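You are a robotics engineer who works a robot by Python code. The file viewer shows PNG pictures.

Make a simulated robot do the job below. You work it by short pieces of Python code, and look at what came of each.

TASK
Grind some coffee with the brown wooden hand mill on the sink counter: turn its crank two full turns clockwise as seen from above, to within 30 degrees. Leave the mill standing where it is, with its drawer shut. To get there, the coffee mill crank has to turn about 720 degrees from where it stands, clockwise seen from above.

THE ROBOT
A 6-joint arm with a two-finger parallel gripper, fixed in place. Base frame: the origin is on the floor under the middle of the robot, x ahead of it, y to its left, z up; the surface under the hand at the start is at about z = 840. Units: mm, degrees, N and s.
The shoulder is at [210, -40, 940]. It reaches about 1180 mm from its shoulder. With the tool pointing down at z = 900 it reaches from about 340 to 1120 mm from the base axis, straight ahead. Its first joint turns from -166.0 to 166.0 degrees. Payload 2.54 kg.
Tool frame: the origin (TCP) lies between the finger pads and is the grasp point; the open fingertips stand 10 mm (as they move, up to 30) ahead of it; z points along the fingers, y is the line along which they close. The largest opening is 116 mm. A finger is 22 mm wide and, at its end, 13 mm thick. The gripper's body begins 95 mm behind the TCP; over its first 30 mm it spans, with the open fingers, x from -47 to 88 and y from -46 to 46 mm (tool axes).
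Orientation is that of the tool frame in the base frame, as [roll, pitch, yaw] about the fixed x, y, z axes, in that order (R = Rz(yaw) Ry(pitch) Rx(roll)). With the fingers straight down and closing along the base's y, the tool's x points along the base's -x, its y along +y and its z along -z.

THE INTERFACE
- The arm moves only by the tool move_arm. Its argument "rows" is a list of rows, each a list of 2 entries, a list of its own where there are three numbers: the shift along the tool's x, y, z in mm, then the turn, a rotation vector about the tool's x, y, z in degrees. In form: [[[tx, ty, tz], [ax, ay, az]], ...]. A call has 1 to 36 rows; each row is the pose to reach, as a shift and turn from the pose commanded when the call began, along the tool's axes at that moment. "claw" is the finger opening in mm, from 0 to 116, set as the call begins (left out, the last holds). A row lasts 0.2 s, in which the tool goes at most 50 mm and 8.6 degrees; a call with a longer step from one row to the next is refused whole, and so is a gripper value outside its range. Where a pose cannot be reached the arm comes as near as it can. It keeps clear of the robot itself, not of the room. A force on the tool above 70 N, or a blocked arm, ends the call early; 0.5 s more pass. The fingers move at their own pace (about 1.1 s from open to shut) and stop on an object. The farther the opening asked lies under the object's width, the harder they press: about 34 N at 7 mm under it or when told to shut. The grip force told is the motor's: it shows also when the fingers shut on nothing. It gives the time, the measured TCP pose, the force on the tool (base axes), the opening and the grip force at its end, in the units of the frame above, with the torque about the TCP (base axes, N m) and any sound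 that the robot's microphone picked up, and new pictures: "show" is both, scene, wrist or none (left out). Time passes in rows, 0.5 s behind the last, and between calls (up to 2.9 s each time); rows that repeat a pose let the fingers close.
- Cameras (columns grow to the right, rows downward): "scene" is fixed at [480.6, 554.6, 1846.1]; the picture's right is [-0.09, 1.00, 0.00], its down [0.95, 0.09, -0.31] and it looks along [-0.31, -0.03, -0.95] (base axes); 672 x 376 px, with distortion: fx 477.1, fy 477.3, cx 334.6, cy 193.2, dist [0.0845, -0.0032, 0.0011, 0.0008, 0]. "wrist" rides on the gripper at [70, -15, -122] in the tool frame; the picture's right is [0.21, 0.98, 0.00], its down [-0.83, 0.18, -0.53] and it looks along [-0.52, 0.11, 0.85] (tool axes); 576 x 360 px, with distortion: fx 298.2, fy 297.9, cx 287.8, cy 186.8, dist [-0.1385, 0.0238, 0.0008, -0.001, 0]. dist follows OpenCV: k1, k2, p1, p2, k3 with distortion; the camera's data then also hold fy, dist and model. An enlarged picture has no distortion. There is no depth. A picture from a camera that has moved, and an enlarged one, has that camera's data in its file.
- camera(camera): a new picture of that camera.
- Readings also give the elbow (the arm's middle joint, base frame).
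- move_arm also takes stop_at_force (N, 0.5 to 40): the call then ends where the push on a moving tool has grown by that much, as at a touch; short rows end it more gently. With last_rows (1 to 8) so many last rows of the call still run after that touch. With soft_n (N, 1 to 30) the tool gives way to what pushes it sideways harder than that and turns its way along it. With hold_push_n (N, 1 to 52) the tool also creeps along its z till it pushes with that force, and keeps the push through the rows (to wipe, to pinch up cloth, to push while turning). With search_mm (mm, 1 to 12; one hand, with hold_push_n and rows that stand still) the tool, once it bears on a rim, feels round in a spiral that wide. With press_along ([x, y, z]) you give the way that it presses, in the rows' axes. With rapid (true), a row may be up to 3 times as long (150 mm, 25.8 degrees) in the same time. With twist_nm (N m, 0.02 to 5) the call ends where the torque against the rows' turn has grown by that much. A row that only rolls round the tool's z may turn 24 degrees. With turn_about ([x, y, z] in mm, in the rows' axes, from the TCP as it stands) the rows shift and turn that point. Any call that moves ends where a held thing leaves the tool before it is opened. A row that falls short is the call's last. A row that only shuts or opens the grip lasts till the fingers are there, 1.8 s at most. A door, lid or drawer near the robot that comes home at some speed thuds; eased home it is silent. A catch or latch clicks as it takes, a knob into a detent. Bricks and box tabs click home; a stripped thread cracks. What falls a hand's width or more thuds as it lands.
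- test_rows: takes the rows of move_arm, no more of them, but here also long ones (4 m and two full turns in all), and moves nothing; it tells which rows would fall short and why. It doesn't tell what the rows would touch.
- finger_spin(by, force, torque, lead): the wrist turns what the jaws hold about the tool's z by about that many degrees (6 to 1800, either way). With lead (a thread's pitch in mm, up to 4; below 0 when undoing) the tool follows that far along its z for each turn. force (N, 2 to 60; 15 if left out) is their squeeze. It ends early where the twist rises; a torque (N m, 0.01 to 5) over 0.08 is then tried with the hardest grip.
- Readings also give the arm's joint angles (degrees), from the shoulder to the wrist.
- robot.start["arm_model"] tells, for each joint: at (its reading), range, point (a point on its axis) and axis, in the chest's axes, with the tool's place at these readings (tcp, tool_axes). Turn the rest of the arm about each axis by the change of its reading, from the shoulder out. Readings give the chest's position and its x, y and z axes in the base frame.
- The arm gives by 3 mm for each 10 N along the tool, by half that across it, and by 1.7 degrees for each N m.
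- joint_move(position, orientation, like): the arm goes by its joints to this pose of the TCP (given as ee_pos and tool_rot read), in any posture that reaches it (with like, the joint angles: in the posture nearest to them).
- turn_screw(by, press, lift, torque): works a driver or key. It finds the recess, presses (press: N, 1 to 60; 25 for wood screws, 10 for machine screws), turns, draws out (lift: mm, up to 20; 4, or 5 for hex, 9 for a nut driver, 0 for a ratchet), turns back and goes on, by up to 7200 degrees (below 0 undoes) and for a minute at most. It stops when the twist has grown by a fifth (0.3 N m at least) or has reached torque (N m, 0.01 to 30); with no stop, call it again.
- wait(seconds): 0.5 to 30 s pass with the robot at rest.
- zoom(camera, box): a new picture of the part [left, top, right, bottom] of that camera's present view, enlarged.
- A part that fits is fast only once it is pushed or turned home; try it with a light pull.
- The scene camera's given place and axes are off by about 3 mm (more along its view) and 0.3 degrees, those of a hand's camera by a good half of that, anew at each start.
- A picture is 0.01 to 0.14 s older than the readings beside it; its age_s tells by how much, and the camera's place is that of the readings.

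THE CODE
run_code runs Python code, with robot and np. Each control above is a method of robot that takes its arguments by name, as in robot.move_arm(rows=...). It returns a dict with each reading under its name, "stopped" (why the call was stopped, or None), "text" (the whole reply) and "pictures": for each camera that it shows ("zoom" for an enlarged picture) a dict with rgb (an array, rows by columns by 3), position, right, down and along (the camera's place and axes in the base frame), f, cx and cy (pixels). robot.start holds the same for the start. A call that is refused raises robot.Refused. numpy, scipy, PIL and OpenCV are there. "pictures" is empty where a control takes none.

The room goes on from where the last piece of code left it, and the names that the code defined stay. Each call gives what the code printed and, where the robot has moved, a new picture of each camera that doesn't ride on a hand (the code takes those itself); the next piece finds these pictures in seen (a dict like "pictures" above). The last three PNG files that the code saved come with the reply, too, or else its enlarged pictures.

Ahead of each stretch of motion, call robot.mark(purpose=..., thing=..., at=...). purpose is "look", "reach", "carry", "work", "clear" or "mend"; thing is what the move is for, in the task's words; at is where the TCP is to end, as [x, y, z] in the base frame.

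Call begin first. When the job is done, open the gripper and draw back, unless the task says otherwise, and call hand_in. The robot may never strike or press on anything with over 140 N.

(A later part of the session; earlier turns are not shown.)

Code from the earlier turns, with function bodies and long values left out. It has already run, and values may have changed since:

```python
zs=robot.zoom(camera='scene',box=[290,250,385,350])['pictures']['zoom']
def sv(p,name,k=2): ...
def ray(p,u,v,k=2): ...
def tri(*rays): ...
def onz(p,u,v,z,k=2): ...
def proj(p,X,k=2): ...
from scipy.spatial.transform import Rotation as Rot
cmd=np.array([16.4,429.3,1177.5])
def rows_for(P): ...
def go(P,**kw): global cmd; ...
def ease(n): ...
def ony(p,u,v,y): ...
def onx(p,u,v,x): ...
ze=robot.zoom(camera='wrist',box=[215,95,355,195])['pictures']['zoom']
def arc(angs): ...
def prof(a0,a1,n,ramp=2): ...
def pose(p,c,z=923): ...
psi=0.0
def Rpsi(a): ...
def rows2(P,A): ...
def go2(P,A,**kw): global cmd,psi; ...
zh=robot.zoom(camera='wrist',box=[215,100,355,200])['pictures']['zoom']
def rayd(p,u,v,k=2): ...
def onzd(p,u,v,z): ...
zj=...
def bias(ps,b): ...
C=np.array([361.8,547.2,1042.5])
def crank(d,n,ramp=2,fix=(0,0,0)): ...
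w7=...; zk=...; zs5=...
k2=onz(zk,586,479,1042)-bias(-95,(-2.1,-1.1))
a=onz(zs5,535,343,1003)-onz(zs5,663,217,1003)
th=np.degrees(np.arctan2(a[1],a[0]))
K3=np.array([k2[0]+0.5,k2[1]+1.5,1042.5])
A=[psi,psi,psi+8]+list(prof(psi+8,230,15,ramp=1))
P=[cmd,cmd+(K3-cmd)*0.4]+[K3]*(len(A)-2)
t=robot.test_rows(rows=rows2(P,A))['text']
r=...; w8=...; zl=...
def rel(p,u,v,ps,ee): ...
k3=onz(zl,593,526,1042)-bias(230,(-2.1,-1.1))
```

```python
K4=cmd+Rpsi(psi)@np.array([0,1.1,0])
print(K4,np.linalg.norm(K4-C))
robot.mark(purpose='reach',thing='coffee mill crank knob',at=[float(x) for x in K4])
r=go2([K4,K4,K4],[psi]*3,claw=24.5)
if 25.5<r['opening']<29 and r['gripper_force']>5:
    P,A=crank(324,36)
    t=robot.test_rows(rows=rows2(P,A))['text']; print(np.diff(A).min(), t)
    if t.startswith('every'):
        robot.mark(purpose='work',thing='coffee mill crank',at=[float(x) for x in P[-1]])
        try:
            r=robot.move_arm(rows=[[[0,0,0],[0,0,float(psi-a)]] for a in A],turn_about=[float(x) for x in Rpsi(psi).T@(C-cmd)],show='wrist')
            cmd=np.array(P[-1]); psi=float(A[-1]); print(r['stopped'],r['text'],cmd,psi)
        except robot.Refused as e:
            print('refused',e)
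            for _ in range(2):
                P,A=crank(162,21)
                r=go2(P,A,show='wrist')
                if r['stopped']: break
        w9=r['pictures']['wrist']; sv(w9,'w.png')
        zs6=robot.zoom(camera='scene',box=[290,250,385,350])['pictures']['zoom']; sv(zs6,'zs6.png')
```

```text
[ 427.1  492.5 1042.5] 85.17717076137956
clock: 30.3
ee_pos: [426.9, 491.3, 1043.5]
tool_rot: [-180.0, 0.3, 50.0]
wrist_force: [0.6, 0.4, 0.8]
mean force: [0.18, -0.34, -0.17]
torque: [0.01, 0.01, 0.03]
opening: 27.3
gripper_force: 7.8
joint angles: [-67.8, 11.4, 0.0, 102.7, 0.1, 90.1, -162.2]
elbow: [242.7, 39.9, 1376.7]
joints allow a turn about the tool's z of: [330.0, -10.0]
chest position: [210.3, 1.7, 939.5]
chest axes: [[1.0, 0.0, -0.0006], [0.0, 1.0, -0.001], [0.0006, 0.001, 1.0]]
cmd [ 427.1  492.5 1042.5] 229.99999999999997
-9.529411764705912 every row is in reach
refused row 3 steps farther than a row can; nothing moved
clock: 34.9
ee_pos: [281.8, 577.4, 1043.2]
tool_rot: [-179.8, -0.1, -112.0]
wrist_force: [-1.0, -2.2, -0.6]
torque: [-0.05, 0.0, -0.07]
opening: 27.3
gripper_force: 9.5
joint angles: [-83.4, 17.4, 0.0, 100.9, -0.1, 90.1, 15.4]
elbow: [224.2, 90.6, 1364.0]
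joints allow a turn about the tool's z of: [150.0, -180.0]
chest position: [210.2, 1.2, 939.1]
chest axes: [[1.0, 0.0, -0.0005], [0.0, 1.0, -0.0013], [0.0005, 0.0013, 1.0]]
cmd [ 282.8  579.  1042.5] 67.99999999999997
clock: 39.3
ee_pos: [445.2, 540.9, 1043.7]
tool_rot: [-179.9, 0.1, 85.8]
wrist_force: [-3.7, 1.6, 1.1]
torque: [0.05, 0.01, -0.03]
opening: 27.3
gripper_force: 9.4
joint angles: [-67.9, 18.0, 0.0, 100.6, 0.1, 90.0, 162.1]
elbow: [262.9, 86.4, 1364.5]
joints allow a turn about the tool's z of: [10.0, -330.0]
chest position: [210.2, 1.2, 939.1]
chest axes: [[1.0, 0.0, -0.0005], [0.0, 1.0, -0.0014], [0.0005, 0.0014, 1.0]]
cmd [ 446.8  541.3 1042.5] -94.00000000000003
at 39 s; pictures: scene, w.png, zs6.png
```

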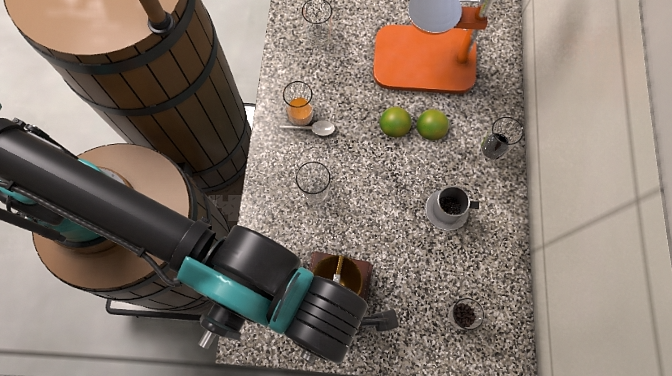

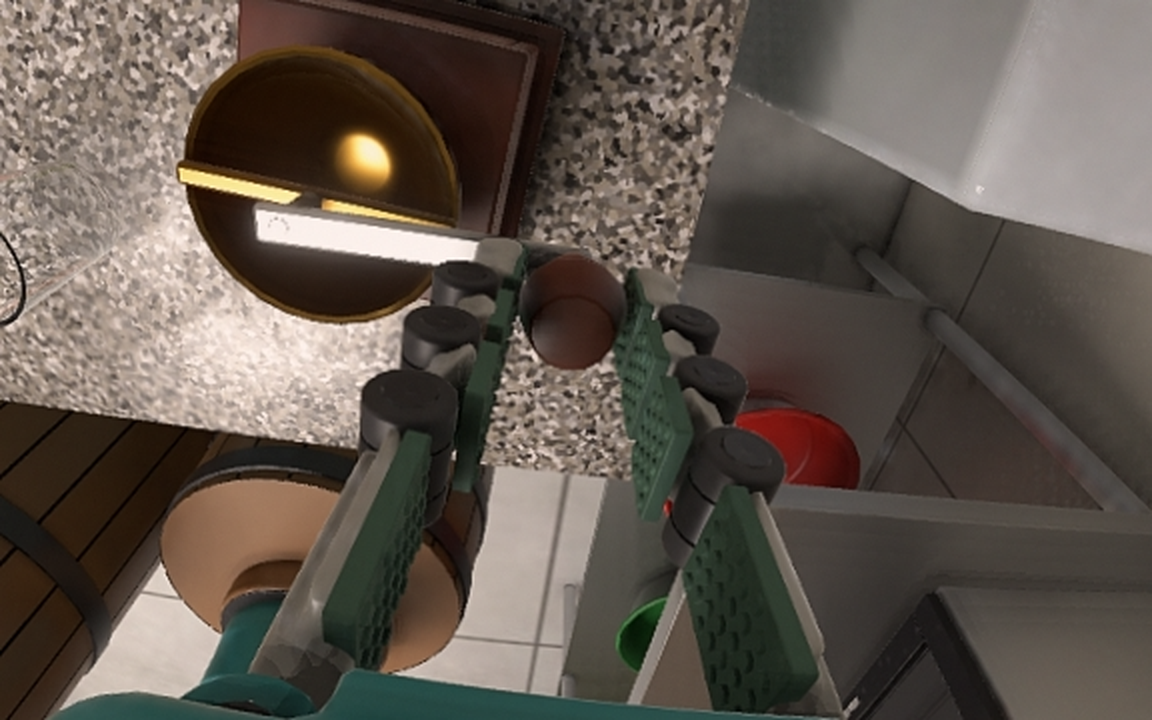

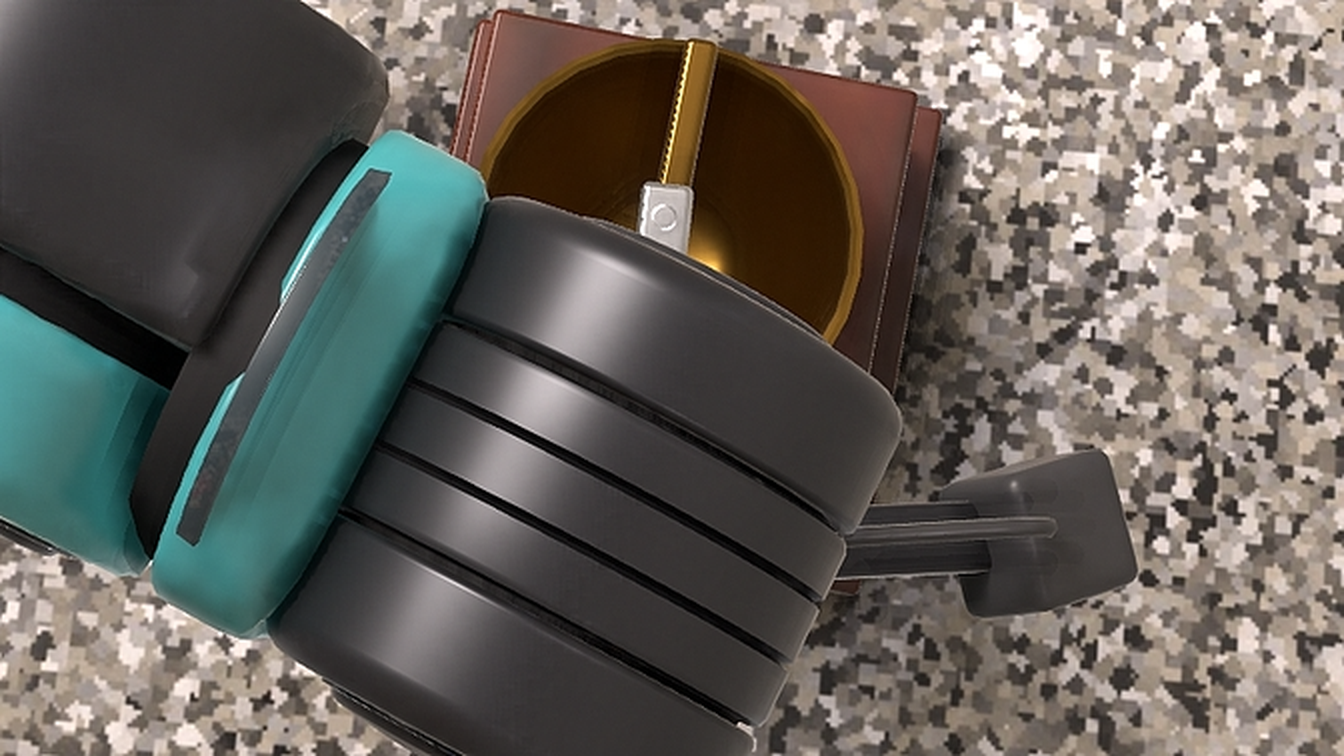

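```python
A0=cmd.copy(); E=np.array([420,400,1175.]); B1=A0+[0,0,110]; B2=A0+[0,-10,133]
P=[A0,A0]+[(1-s)**3*A0+3*s*(1-s)**2*B1+3*s*s*(1-s)*B2+s**3*E for s in ease(11)]
print(np.array(P)); print(robot.test_rows(rows=rows2(P,[psi]*len(P)))['text'])
robot.mark(purpose='clear',thing='coffee mill crank',at=[float(x) for x in E])
r=go2(P,[psi]*len(P),claw=80,show='wrist')
sv(r['pictures']['wrist'],'w.png')
zs7=robot.zoom(camera='scene',box=[290,250,385,350])['pictures']['zoom']; sv(zs7,'zs7.png')
```

```text
[[ 446.8  541.3 1042.5]
 [ 446.8  541.3 1042.5]
 [ 446.8  541.3 1049.1]
 [ 446.8  541.1 1067.1]
 [ 446.6  539.9 1092. ]
 [ 446.1  536.  1118.2]
 [ 444.7  527.  1141. ]
 [ 441.8  510.8 1157.7]
 [ 437.3  486.8 1167.8]
 [ 431.6  457.7 1172.8]
 [ 425.9  429.  1174.6]
 [ 421.6  407.8 1175. ]
 [ 420.   400.  1175. ]]
every row is in reach
clock: 43.2
ee_pos: [418.9, 397.9, 1177.2]
tool_rot: [-179.9, 0.0, 86.2]
wrist_force: [0.0, -0.1, 0.1]
torque: [-0.02, -0.01, -0.02]
opening: 80.0
gripper_force: 0.1
joint angles: [-64.5, -1.1, 0.0, 84.5, 0.1, 90.1, 158.3]
elbow: [206.4, -49.4, 1385.1]
joints allow a turn about the tool's z of: [10.0, -330.0]
chest position: [209.6, 0.3, 939.0]
chest axes: [[1.0, -0.0001, -0.0006], [0.0001, 1.0, -0.0007], [0.0006, 0.0007, 1.0]]
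cmd [ 420.  400. 1175.] -94.00000000000003
at 43 s; pictures: scene, w.png, zs7.png
```

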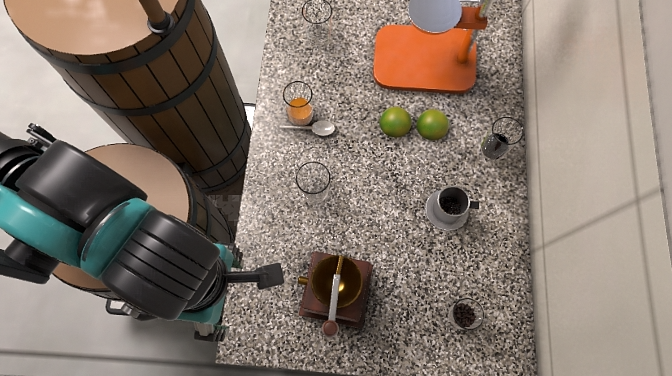

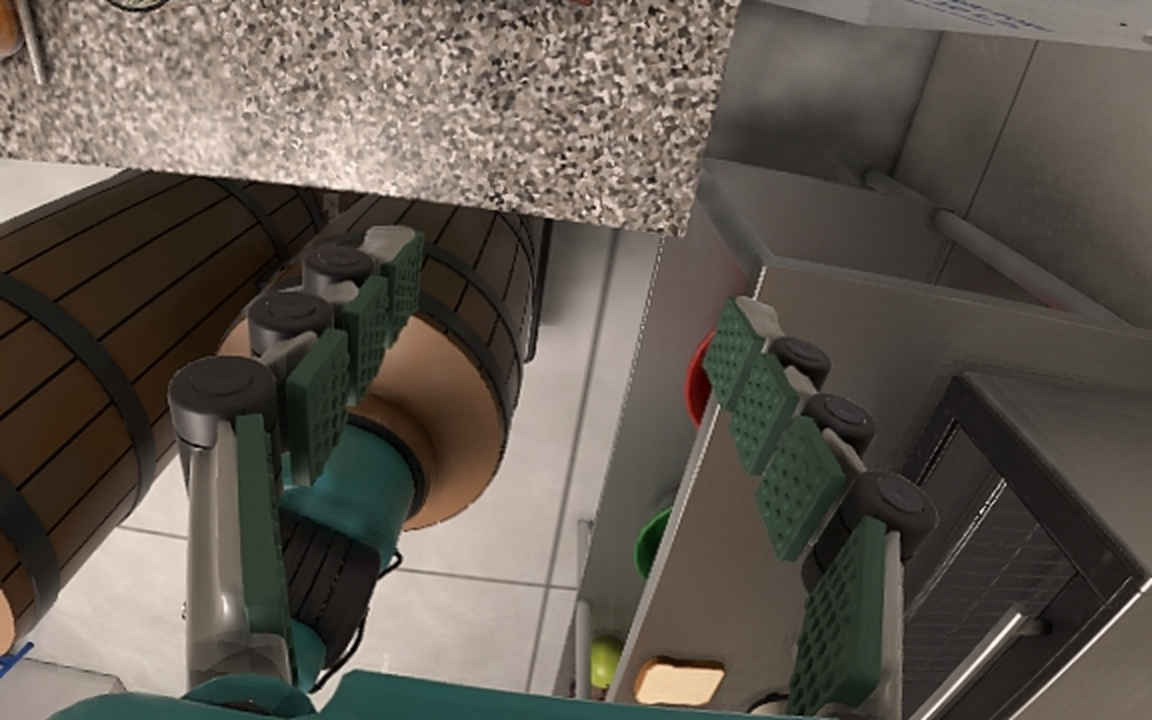

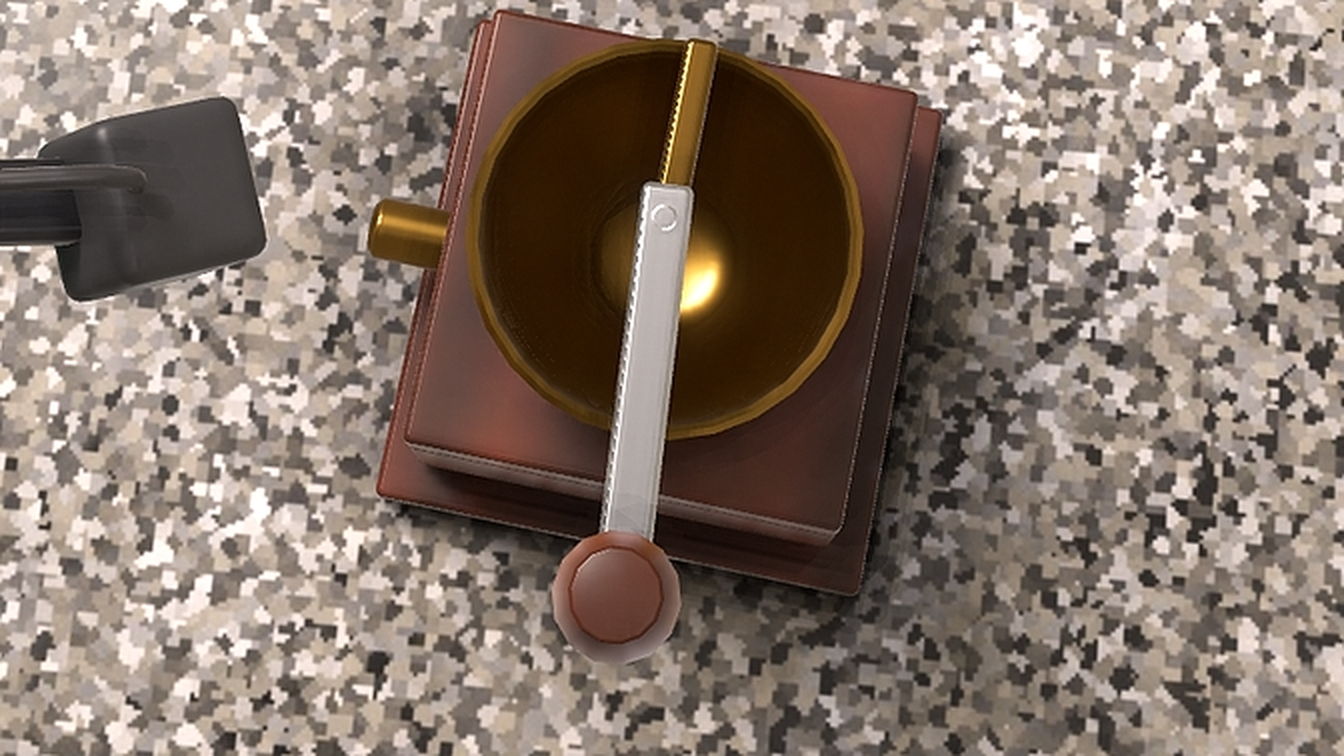

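```python
pose(zs7,[(497,11),(918,93),(405,440),(844,529)])
a=onz(zs7,616,595,1042)-onz(zs7,663,217,1003); print('crank',np.degrees(np.arctan2(a[1],a[0])))
print('drawer knob from centre: start',np.linalg.norm(onz(zs,378,297,879)[:2]-[370.1,552.1]),'now',np.linalg.norm(onz(zs7,368,229,879)[:2]-[361.2,547.7]))
```

```text
[301.2 499.1 923. ]
[312.5 607.7 923. ]
[409.7 487.5 923. ]
[421.2 596.8 923. ]
centre [361.1 547.8 923. ] yaw -6.0 -5.9
crank -1.6639705725507907
drawer knob from centre: start 78.83236427027894 now 79.43015246535558
at 43 s; pictures: none, as the robot has not moved
```

Request:
hand_in()

```text
Handed in.
```

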